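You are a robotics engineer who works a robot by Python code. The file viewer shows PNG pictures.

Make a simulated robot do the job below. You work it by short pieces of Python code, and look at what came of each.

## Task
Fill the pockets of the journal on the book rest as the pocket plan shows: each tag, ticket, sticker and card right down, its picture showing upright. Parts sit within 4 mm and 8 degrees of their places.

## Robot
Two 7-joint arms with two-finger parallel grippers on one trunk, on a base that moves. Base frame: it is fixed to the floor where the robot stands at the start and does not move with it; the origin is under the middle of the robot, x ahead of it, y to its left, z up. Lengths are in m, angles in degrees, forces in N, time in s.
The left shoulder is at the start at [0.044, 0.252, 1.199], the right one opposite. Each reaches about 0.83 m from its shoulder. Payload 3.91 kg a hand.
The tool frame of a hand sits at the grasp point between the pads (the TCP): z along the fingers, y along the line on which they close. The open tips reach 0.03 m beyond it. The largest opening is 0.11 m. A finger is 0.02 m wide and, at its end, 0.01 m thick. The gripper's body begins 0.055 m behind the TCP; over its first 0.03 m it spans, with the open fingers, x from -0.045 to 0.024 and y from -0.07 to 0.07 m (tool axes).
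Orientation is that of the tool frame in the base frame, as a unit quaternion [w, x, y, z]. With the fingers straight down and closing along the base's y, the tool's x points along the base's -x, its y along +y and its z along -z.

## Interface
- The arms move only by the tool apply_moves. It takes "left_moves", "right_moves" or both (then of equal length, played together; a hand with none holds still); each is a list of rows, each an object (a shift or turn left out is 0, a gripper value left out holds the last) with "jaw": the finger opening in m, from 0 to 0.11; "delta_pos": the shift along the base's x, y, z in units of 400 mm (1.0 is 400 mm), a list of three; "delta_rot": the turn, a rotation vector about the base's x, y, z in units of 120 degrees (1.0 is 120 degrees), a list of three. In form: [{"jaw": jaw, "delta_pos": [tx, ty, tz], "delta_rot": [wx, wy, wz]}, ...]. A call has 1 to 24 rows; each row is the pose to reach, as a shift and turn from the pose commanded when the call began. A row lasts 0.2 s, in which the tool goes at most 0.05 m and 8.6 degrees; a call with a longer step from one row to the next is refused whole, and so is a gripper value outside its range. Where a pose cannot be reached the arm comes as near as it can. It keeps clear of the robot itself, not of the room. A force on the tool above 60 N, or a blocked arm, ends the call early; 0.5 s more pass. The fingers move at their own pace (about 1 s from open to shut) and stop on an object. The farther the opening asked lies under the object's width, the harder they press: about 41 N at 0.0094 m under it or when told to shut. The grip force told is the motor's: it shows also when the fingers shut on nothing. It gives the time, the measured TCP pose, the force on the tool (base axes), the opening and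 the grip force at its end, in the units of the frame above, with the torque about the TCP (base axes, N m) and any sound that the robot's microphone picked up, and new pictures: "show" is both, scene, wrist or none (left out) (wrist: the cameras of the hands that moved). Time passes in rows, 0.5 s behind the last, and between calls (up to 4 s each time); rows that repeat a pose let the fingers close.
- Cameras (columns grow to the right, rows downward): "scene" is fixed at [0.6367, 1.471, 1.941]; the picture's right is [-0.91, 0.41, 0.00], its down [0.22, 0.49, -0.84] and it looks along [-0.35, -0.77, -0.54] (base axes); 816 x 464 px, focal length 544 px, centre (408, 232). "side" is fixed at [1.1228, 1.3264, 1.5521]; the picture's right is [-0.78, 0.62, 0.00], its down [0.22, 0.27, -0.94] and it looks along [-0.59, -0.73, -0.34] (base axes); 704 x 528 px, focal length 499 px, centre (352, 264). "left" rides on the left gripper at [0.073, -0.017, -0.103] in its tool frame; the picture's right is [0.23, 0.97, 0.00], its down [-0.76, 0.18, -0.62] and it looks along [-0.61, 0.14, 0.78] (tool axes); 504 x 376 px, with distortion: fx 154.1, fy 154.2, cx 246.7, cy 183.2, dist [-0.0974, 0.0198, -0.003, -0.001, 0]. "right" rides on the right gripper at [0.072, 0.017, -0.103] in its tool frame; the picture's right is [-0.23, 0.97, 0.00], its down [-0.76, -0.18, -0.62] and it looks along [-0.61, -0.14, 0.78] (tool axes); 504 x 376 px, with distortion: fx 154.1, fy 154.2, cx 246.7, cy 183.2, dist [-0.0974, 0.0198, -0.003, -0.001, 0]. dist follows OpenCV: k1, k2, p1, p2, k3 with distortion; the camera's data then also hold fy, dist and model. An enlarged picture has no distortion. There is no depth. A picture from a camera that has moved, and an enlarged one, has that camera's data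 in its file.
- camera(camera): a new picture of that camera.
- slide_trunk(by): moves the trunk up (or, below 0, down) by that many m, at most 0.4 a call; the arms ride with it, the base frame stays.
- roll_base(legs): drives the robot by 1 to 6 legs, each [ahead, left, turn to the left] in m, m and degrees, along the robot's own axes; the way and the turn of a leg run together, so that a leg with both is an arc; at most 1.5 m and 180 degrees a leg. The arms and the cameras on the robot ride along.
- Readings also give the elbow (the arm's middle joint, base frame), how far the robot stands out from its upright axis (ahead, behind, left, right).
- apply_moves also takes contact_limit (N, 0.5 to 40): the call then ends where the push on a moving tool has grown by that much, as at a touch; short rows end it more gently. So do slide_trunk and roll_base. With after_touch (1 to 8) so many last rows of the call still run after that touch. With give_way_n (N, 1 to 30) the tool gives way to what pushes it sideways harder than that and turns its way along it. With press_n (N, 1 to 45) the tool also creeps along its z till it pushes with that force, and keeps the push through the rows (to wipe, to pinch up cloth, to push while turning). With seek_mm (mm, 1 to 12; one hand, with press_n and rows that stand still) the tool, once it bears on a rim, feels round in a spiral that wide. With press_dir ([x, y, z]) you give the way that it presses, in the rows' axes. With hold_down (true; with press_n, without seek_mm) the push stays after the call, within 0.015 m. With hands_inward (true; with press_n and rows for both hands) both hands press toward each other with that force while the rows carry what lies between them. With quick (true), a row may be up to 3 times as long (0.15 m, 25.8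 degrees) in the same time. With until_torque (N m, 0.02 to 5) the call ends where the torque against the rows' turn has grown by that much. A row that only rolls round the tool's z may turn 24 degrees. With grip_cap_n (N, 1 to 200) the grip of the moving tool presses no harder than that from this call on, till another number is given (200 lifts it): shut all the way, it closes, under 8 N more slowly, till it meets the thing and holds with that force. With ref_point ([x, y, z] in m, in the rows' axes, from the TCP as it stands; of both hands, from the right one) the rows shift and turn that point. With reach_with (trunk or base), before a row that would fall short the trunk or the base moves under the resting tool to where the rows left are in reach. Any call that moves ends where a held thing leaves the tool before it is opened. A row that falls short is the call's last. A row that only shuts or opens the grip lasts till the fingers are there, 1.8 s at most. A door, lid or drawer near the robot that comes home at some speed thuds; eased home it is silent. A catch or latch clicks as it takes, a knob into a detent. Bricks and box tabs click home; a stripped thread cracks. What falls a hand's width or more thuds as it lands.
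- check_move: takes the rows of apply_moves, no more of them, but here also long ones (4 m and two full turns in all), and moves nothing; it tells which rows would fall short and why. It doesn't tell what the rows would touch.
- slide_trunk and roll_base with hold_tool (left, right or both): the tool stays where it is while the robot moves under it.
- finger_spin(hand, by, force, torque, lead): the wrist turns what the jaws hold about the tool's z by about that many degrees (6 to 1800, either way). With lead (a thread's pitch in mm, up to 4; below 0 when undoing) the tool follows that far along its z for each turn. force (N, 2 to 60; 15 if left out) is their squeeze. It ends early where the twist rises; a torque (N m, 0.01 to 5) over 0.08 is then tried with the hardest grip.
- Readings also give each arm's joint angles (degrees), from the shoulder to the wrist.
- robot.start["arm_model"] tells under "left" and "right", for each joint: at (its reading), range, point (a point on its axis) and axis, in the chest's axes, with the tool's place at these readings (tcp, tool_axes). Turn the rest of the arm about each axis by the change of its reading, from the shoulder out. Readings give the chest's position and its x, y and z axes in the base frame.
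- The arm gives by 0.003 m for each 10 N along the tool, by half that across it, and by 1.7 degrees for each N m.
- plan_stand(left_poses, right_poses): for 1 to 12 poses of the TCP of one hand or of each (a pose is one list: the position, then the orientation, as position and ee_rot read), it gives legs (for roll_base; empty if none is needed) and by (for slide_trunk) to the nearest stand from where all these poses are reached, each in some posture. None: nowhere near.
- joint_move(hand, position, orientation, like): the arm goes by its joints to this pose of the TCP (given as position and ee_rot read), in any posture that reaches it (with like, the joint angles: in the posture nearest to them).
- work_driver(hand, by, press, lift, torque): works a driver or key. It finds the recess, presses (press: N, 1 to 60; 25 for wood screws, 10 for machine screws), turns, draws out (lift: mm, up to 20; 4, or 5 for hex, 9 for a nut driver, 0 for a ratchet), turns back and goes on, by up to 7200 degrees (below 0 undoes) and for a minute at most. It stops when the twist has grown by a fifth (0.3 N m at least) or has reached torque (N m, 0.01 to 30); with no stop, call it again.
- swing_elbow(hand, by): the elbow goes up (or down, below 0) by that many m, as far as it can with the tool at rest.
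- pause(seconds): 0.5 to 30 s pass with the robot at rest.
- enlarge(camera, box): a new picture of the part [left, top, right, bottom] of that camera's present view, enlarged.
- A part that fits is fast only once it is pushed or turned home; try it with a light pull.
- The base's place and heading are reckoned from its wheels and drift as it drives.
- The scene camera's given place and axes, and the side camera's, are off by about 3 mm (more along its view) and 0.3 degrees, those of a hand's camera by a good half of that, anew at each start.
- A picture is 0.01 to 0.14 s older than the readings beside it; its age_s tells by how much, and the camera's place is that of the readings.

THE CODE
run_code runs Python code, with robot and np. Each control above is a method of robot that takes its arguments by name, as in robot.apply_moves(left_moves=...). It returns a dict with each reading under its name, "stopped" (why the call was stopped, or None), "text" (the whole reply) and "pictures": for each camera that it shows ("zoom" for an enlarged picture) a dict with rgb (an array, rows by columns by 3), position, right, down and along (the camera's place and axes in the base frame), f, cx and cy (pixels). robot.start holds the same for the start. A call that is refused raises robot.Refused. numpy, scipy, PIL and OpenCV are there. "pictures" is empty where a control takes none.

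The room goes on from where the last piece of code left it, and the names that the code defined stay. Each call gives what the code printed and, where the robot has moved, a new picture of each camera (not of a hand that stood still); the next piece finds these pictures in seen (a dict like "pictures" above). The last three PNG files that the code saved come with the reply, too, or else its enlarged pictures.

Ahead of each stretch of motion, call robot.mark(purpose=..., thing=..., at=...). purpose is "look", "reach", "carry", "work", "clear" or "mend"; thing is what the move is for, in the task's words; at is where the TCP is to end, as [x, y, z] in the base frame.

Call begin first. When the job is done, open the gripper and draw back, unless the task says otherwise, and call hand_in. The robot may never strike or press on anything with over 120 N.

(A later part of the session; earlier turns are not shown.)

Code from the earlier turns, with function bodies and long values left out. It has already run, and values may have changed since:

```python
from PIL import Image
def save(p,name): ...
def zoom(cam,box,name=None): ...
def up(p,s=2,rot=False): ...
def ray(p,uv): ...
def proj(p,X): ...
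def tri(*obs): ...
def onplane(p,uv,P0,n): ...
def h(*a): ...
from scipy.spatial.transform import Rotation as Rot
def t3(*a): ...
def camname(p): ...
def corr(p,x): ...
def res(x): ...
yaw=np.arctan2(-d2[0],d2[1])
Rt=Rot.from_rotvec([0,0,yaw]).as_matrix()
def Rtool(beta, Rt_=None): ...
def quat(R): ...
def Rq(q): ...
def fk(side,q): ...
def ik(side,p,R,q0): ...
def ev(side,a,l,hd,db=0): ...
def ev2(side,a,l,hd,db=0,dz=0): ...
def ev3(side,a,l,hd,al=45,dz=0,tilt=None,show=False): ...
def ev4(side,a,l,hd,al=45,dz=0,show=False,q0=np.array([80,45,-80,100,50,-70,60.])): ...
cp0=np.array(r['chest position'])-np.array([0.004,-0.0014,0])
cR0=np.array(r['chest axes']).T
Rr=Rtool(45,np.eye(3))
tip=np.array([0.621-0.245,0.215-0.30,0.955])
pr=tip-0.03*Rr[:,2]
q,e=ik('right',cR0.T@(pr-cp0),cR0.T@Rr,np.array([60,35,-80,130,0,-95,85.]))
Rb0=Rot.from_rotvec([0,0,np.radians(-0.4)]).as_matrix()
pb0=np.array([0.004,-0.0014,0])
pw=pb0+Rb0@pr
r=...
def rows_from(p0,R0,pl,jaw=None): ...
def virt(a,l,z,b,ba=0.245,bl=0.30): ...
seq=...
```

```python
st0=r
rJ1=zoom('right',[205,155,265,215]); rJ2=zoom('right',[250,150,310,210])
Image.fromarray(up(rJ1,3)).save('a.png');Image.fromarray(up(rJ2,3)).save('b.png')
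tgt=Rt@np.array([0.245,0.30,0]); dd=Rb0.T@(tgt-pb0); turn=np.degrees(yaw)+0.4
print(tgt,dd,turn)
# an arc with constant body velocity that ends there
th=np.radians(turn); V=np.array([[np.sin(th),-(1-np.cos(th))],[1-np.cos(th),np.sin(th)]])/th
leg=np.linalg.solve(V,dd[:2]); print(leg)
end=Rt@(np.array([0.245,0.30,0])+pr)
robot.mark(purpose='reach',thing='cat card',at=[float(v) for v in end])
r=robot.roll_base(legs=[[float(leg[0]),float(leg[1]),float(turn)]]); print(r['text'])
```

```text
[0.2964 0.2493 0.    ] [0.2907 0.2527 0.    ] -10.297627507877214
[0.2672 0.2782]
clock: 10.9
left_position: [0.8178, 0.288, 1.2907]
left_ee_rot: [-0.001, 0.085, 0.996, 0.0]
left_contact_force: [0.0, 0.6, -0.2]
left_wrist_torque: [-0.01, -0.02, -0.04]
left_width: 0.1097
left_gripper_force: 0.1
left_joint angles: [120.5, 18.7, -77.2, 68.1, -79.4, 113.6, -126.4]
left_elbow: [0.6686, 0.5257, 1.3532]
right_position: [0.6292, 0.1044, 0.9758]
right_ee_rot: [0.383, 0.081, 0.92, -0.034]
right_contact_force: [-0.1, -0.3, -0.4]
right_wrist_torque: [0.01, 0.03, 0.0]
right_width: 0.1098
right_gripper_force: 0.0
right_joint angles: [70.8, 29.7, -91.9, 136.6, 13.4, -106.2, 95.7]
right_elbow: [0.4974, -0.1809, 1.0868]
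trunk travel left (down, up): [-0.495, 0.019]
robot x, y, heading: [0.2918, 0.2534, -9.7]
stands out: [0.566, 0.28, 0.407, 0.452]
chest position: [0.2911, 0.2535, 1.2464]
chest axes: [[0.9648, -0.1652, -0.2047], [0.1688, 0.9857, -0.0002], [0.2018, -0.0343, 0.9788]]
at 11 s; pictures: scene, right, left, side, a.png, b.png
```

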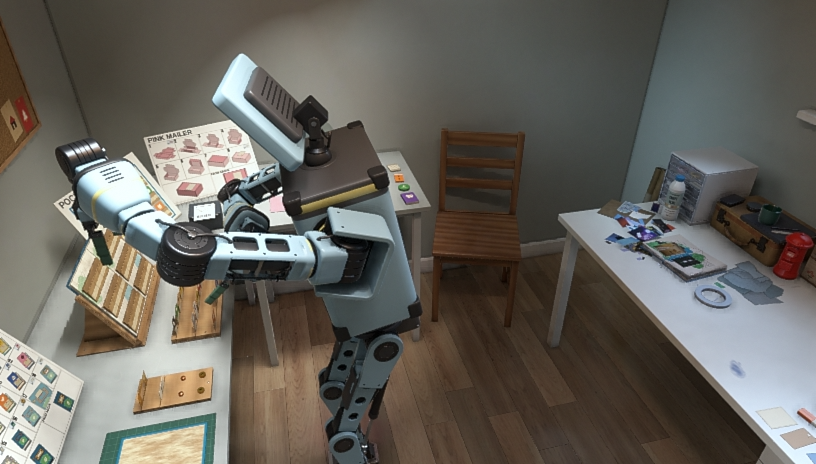

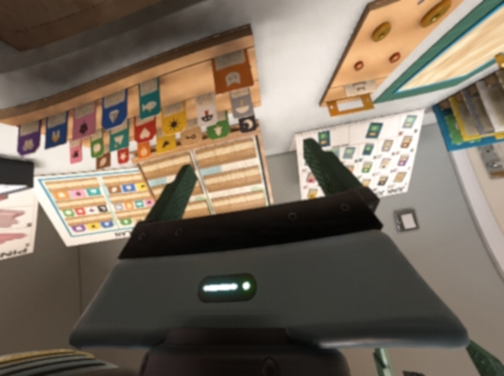

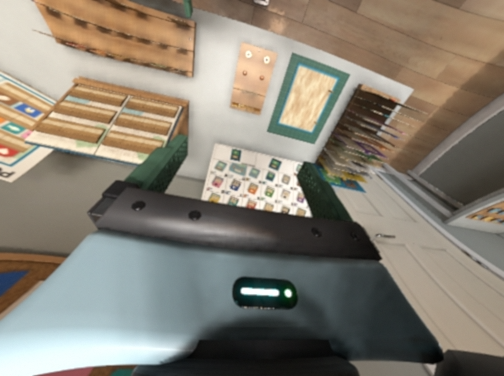

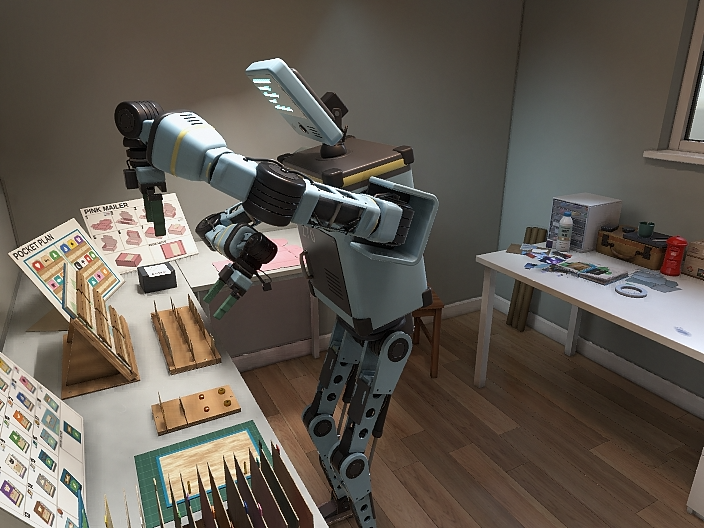

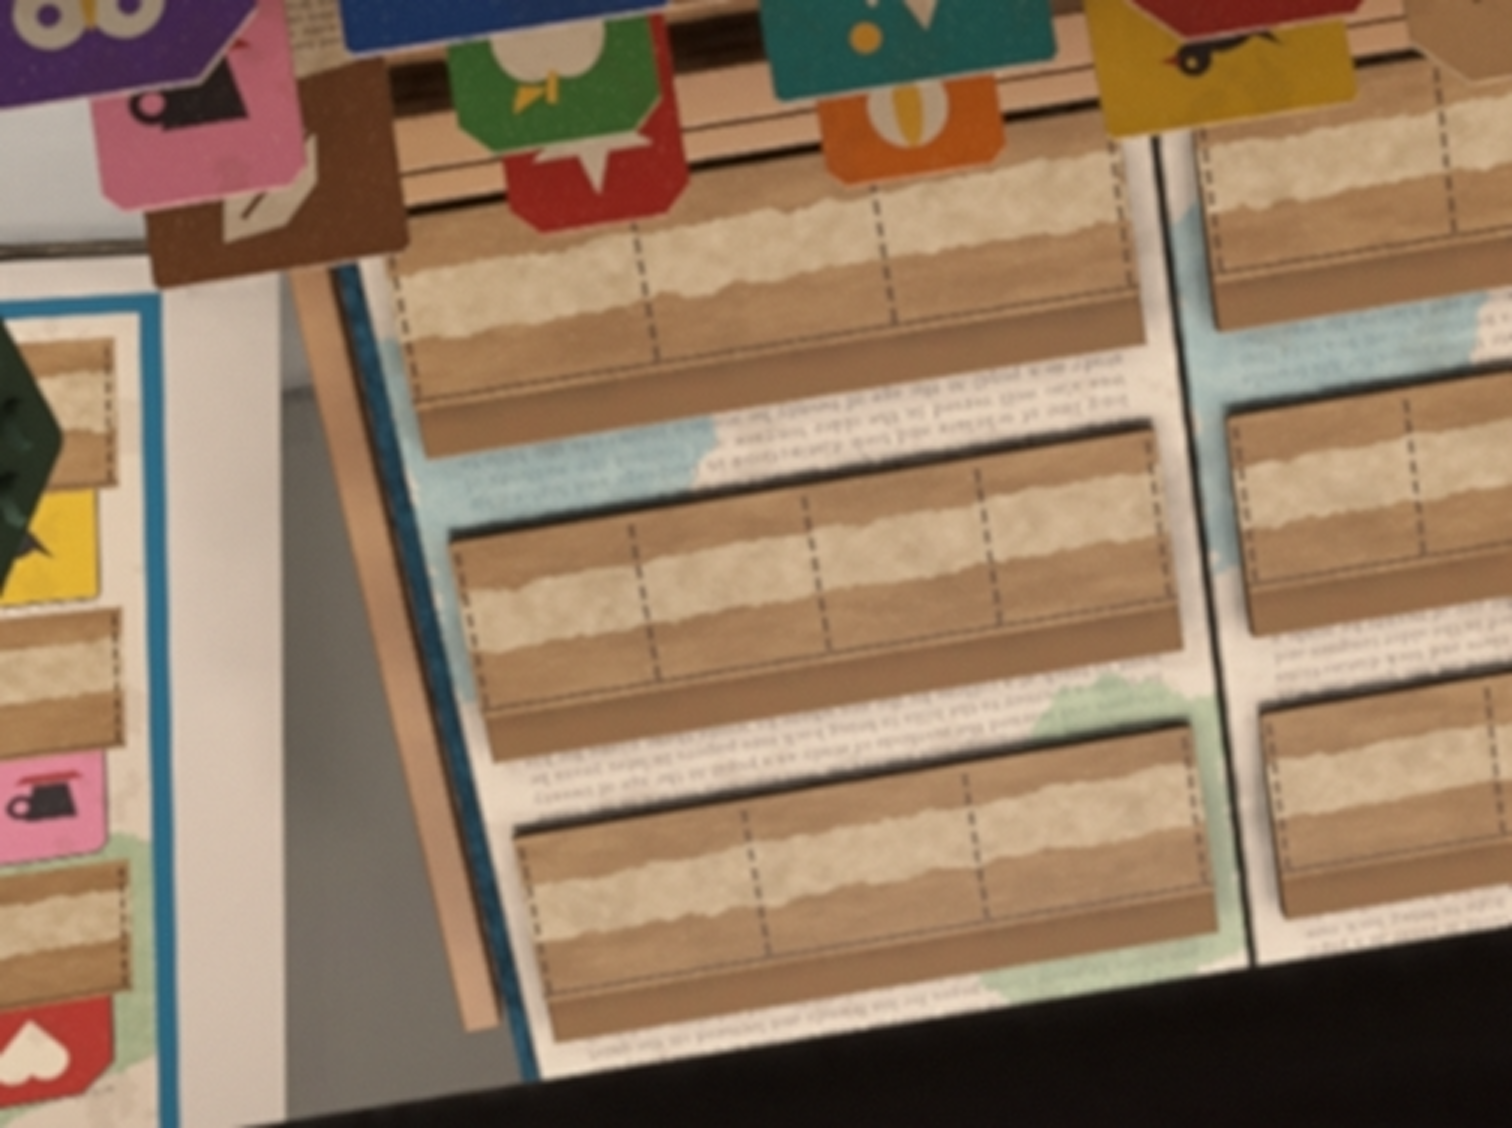

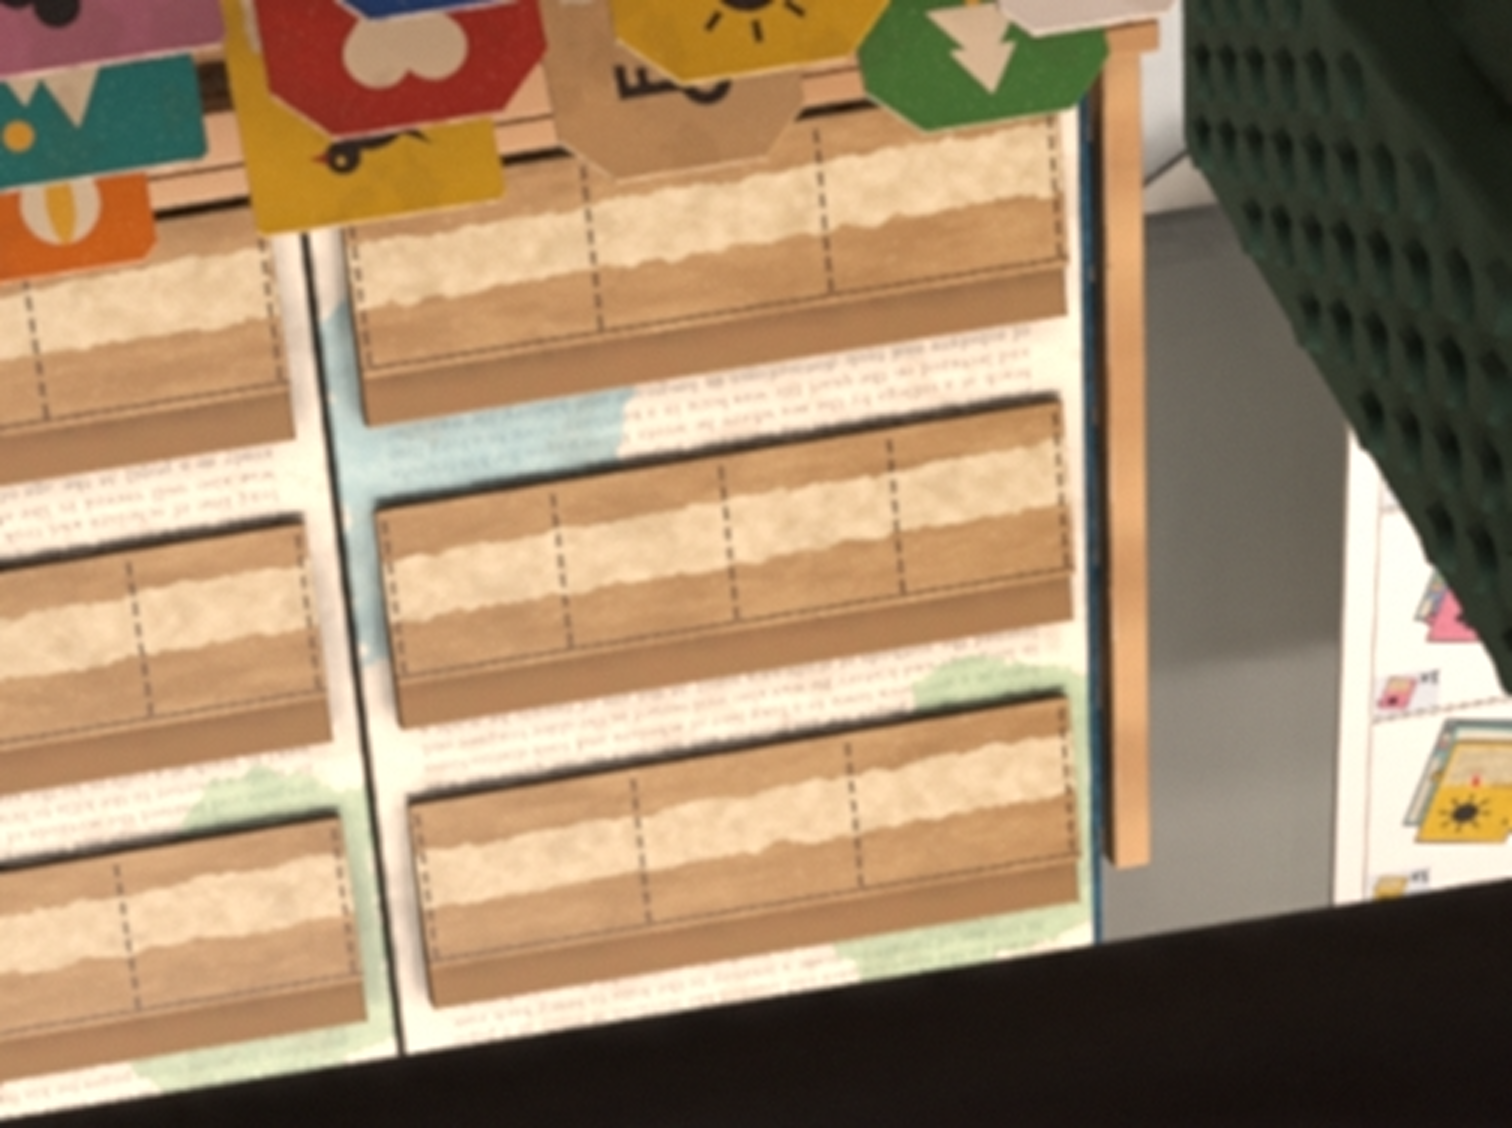

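```python
st1=r
def camR(p): return np.stack([p['right'],p['down'],p['along']],1)
def mount(st,p,side):
    R=Rq(st[side+'_ee_rot']); return R.T@(p['position']-np.array(st[side+'_position'])), R.T@camR(p)
print(mount(robot.start,robot.start['pictures']['right'],'right'))
print(mount(st0,rJ1,'right')); print(mount(st1,seen['right'],'right'))
print(mount(robot.start,robot.start['pictures']['left'],'left')[0],mount(st1,seen['left'],'left')[0])
for i in range(3):
    c=robot.camera(camera='right'); print(c['pictures']['right']['position'],c['text'],list(c.keys()))
r1A=zoom('right',[190,20,280,140]); r1B=zoom('right',[190,130,280,215]); r1C=zoom('right',[70,75,200,175])
Image.fromarray(up(r1A,3)).save('a.png');Image.fromarray(up(r1B,3)).save('b.png');Image.fromarray(up(r1C,3)).save('c.png')
```

```text
(array([ 0.0712,  0.0142, -0.1039]), array([[-0.2244, -0.7616, -0.608 ],
       [ 0.9745, -0.1757, -0.1396],
       [-0.0005, -0.6238,  0.7815]]))
(array([ 0.0719,  0.0165, -0.103 ]), array([[-0.2257, -0.7626, -0.606 ],
       [ 0.9741, -0.1778, -0.1389],
       [-0.0017, -0.6218,  0.7832]]))
(array([ 0.0731,  0.0159, -0.1037]), array([[-0.2268, -0.7628, -0.6056],
       [ 0.9739, -0.1784, -0.14  ],
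       [-0.0012, -0.6216,  0.7834]]))
[ 0.0739 -0.0174 -0.1024] [ 0.0729 -0.0161 -0.1024]
[0.5088 0.142  0.997 ] taken ['stopped', 'text', 'taken', 'pictures']
[0.5088 0.142  0.997 ] taken ['stopped', 'text', 'taken', 'pictures']
[0.5088 0.142  0.997 ] taken ['stopped', 'text', 'taken', 'pictures']
at 11 s; pictures: a.png, b.png, c.png
```

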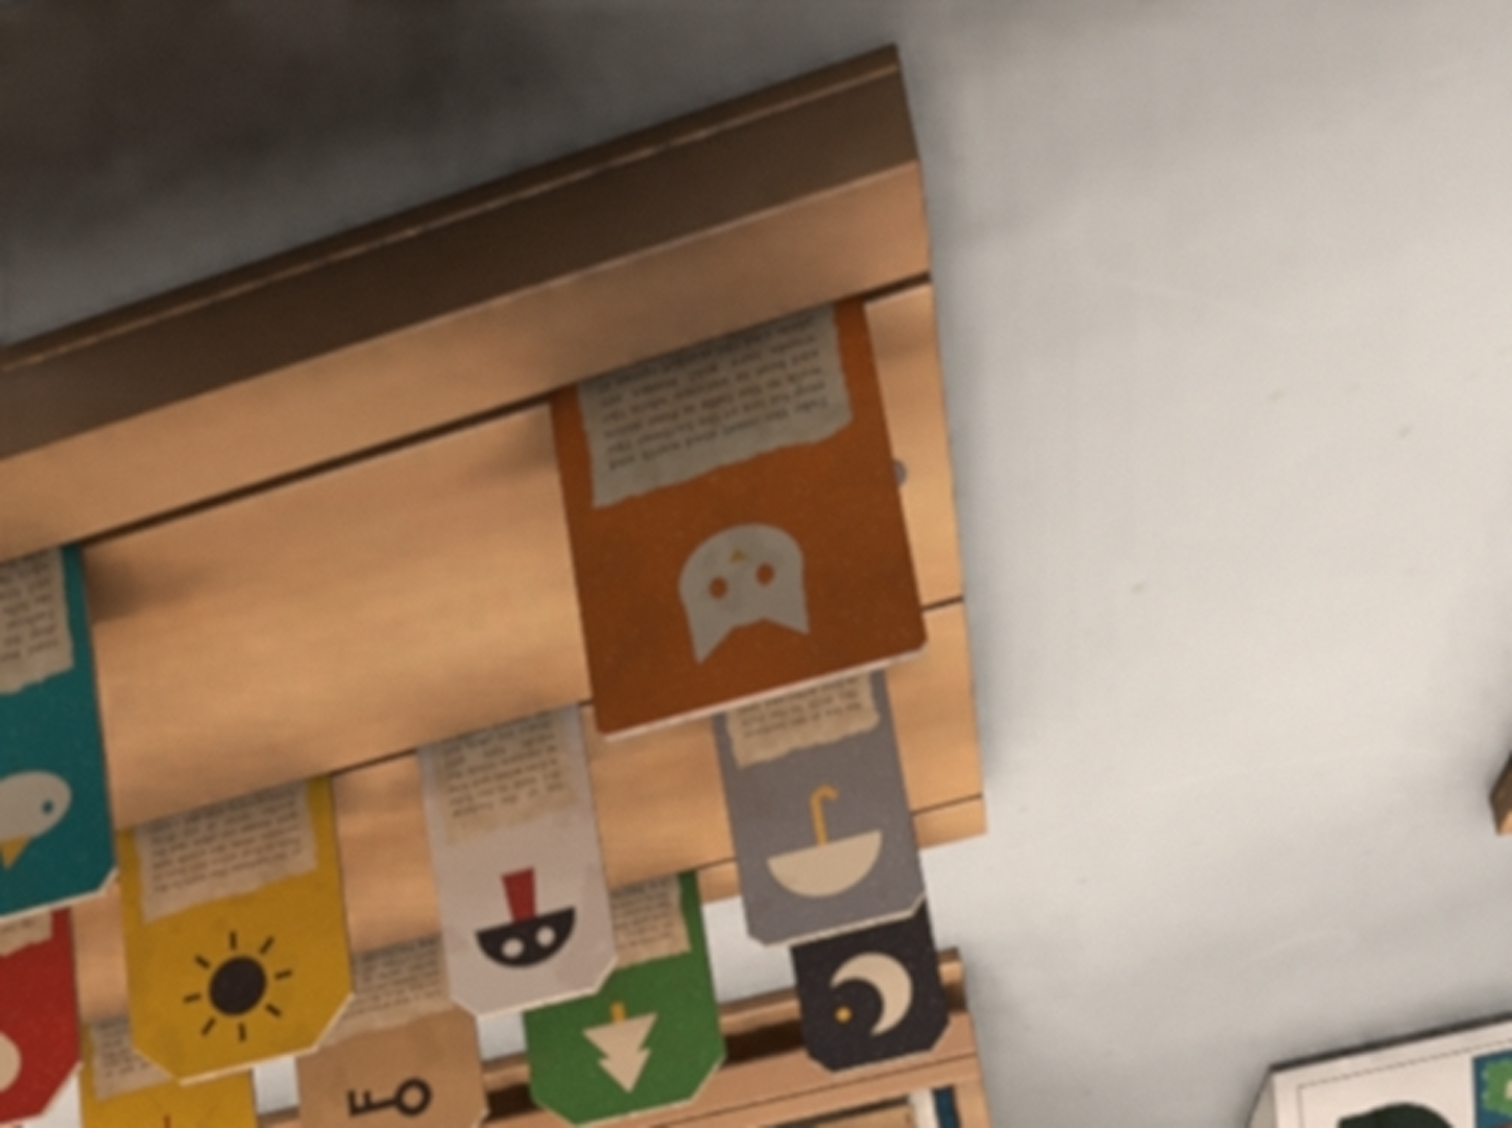

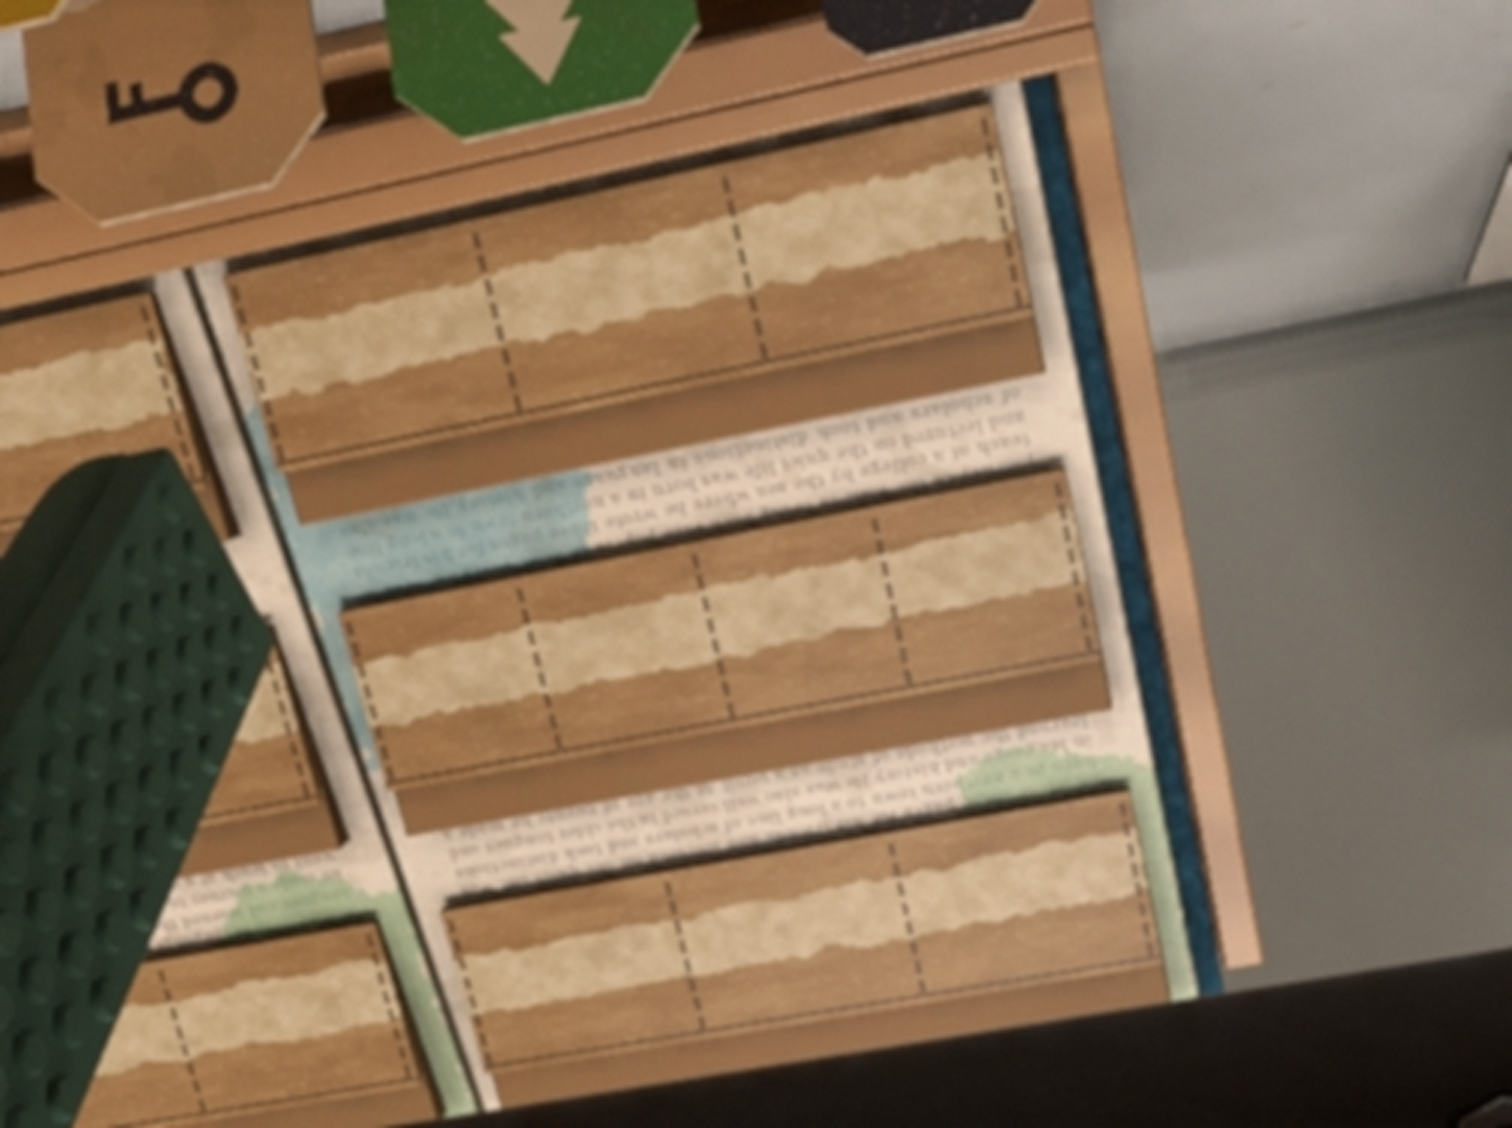

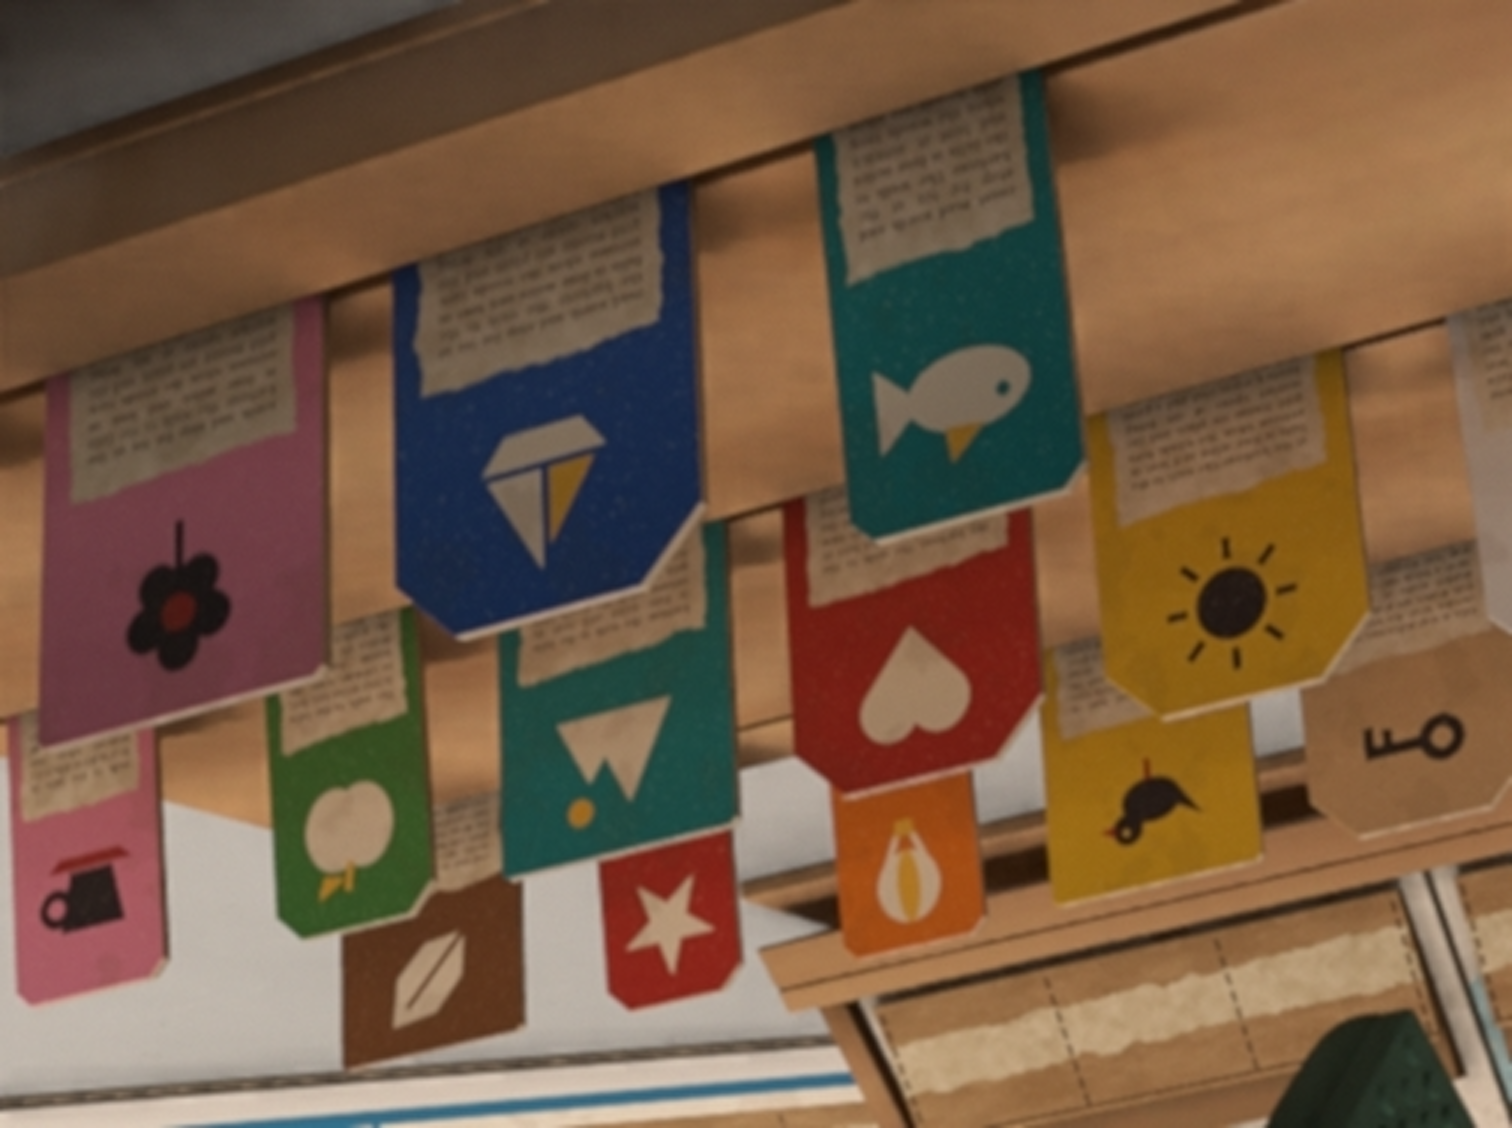

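```python
l1A=zoom('left',[105,85,190,165]); l1B=zoom('left',[25,72,125,165]); l1C=zoom('left',[120,5,205,85])
Image.fromarray(up(l1A,3)).save('a.png');Image.fromarray(up(l1B,3)).save('b.png');Image.fromarray(up(l1C,3)).save('c.png')
print(l1A['f'],l1B['f'],l1A['position'])
```

```text
648.2 552.5 [0.7434 0.2845 1.3932]
at 11 s; pictures: a.png, b.png, c.png
```

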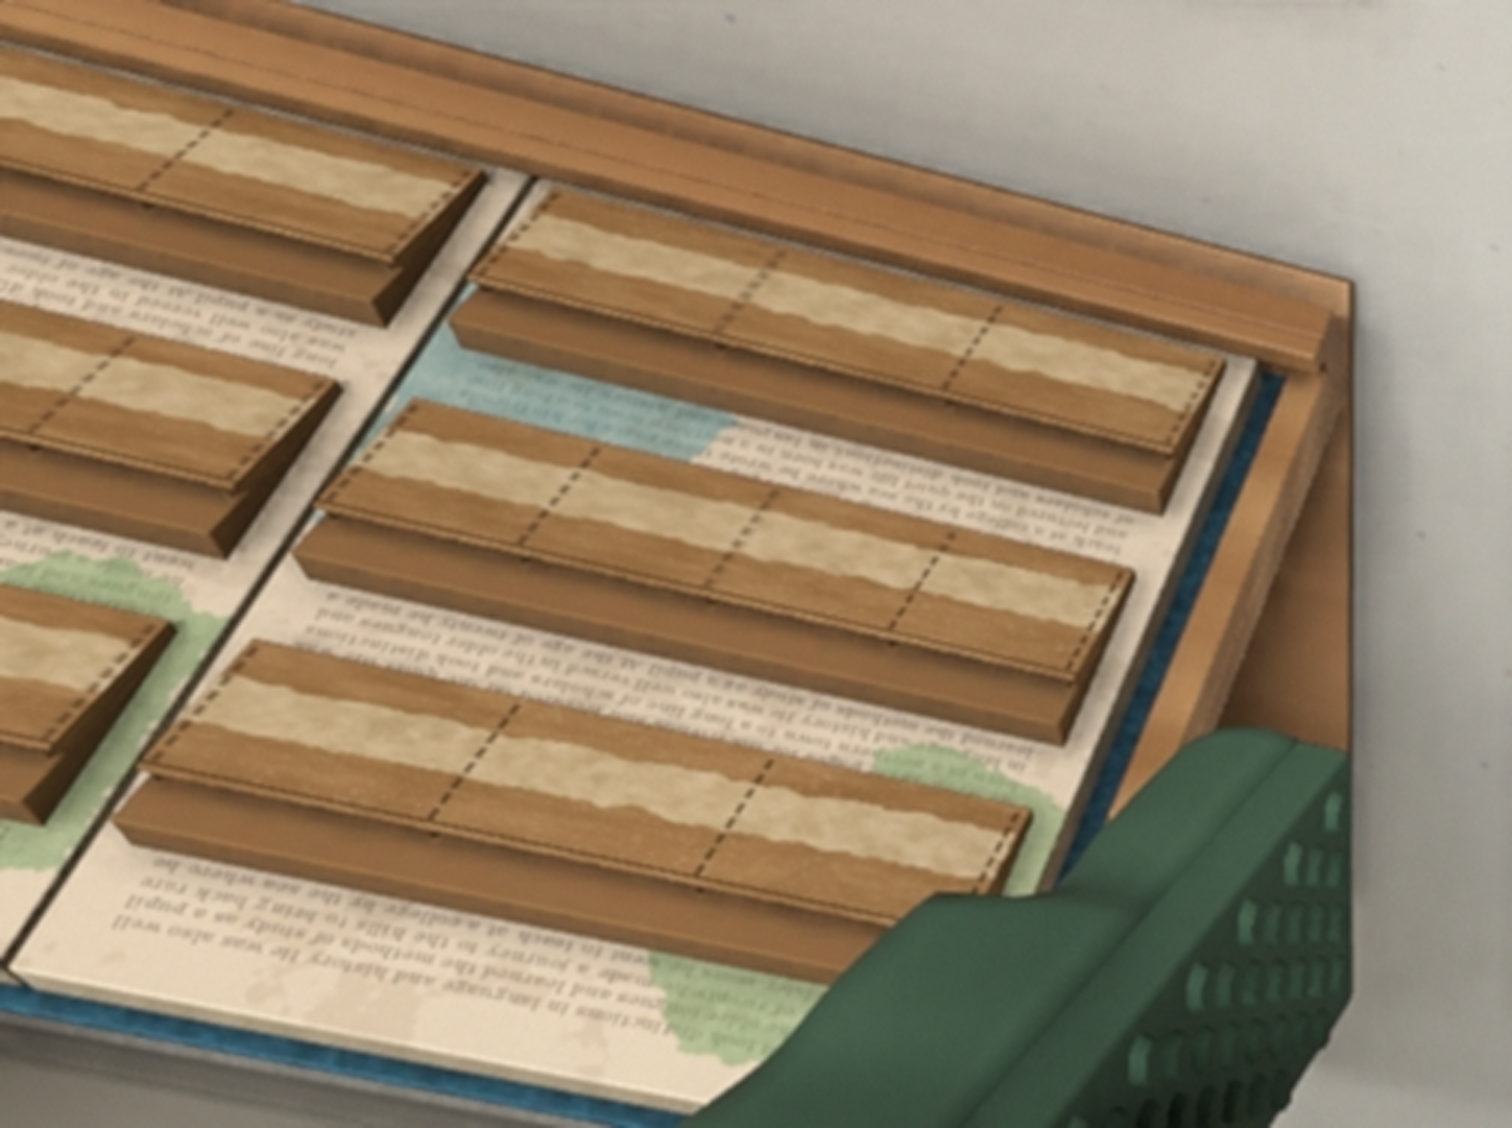

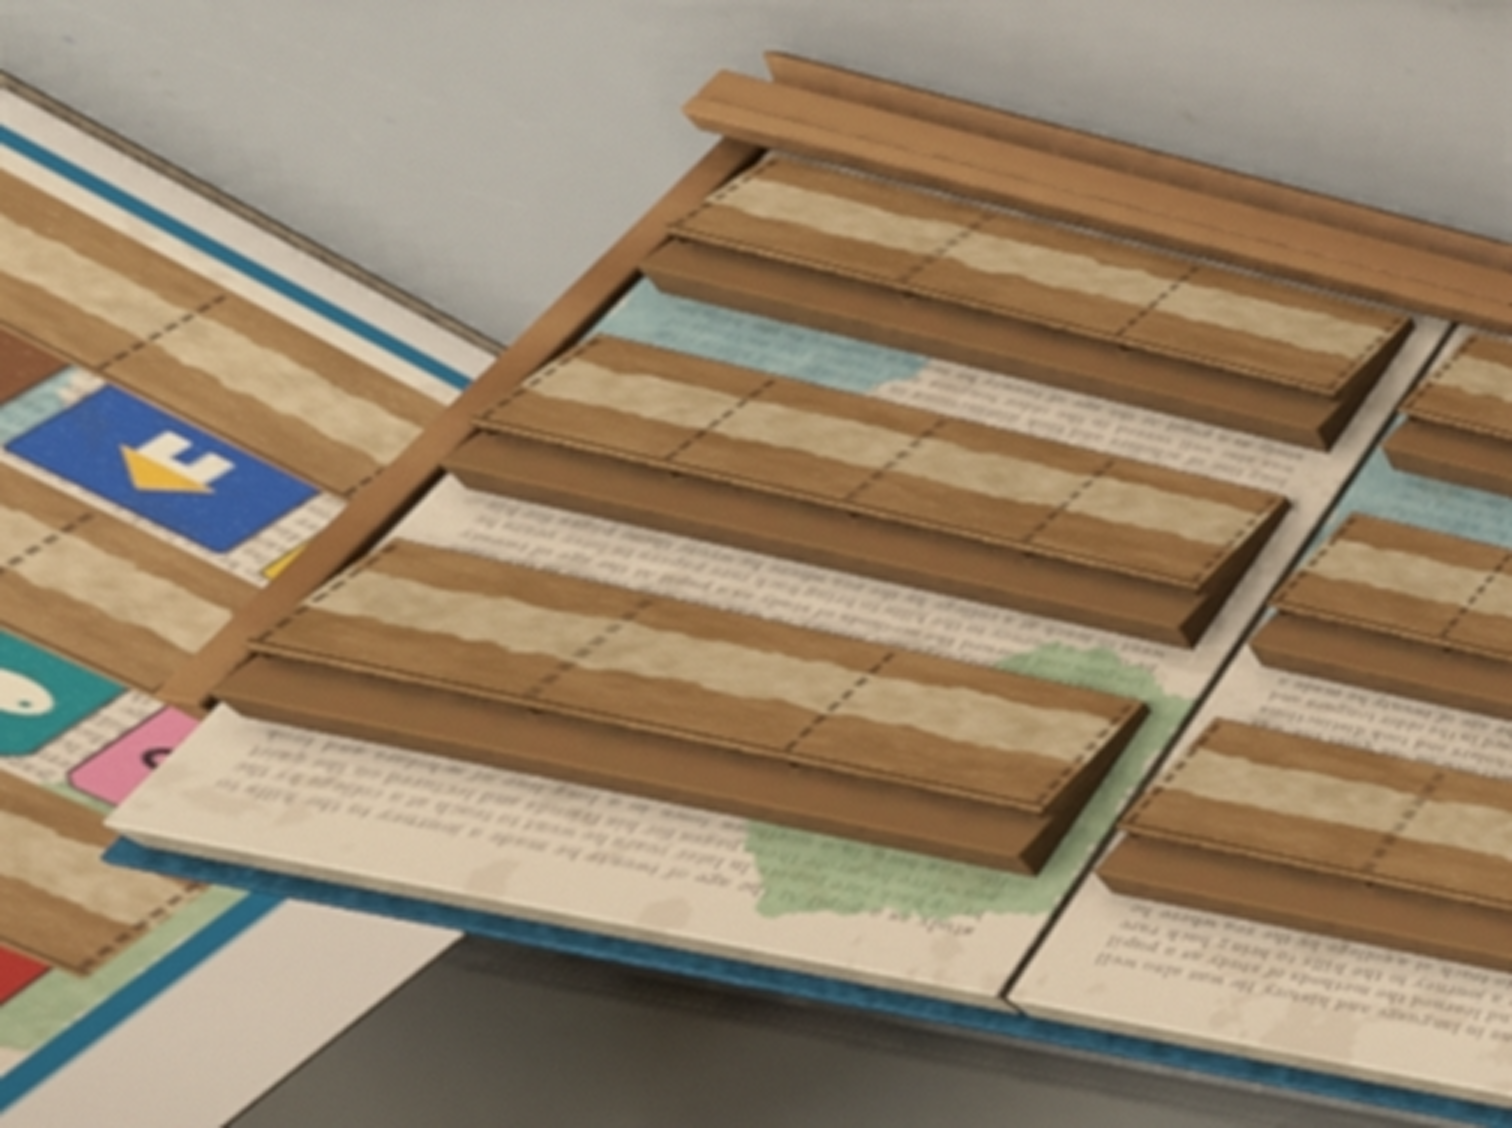

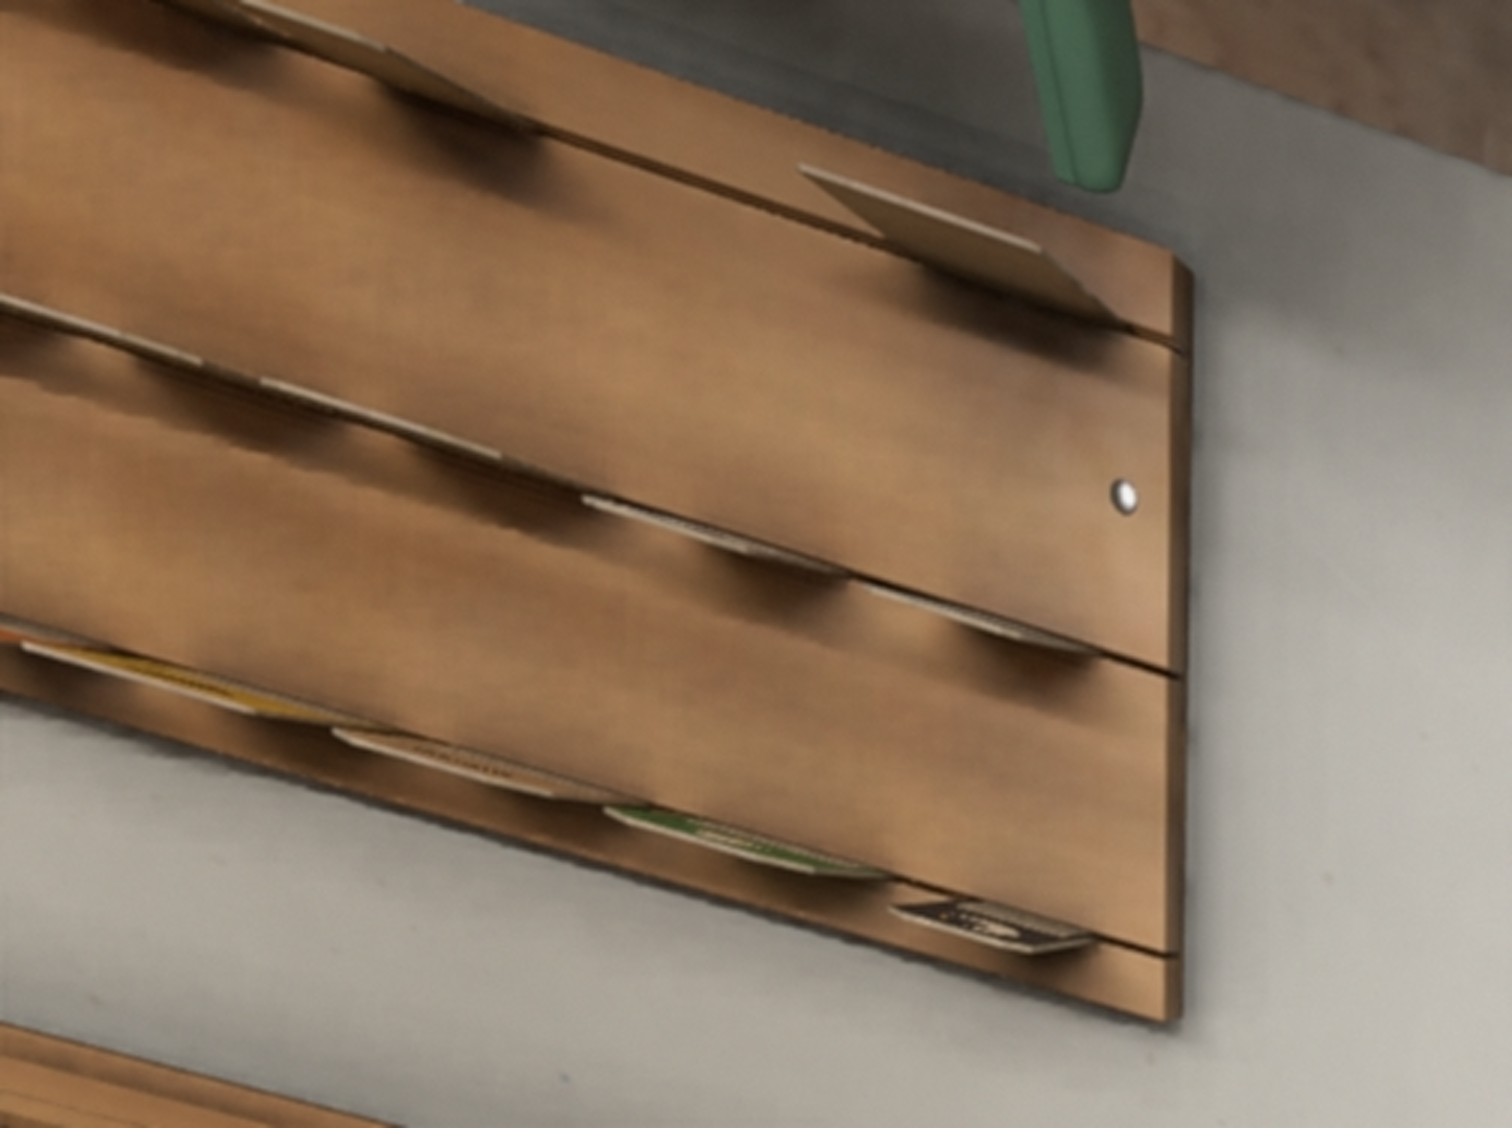

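```python
m1=zoom('side',[70,305,100,335]); m2=zoom('left',[100,118,135,146]); m3=zoom('scene',[100,296,135,322])
print(m1['f'],m2['f'],m3['f'])
Image.fromarray(up(m1,2)).save('a.png');Image.fromarray(up(m2,3)).save('b.png');Image.fromarray(up(m3,2)).save('c.png')
```

```text
7989.7 1806.7 8710.1
at 11 s; pictures: a.png, b.png, c.png
```

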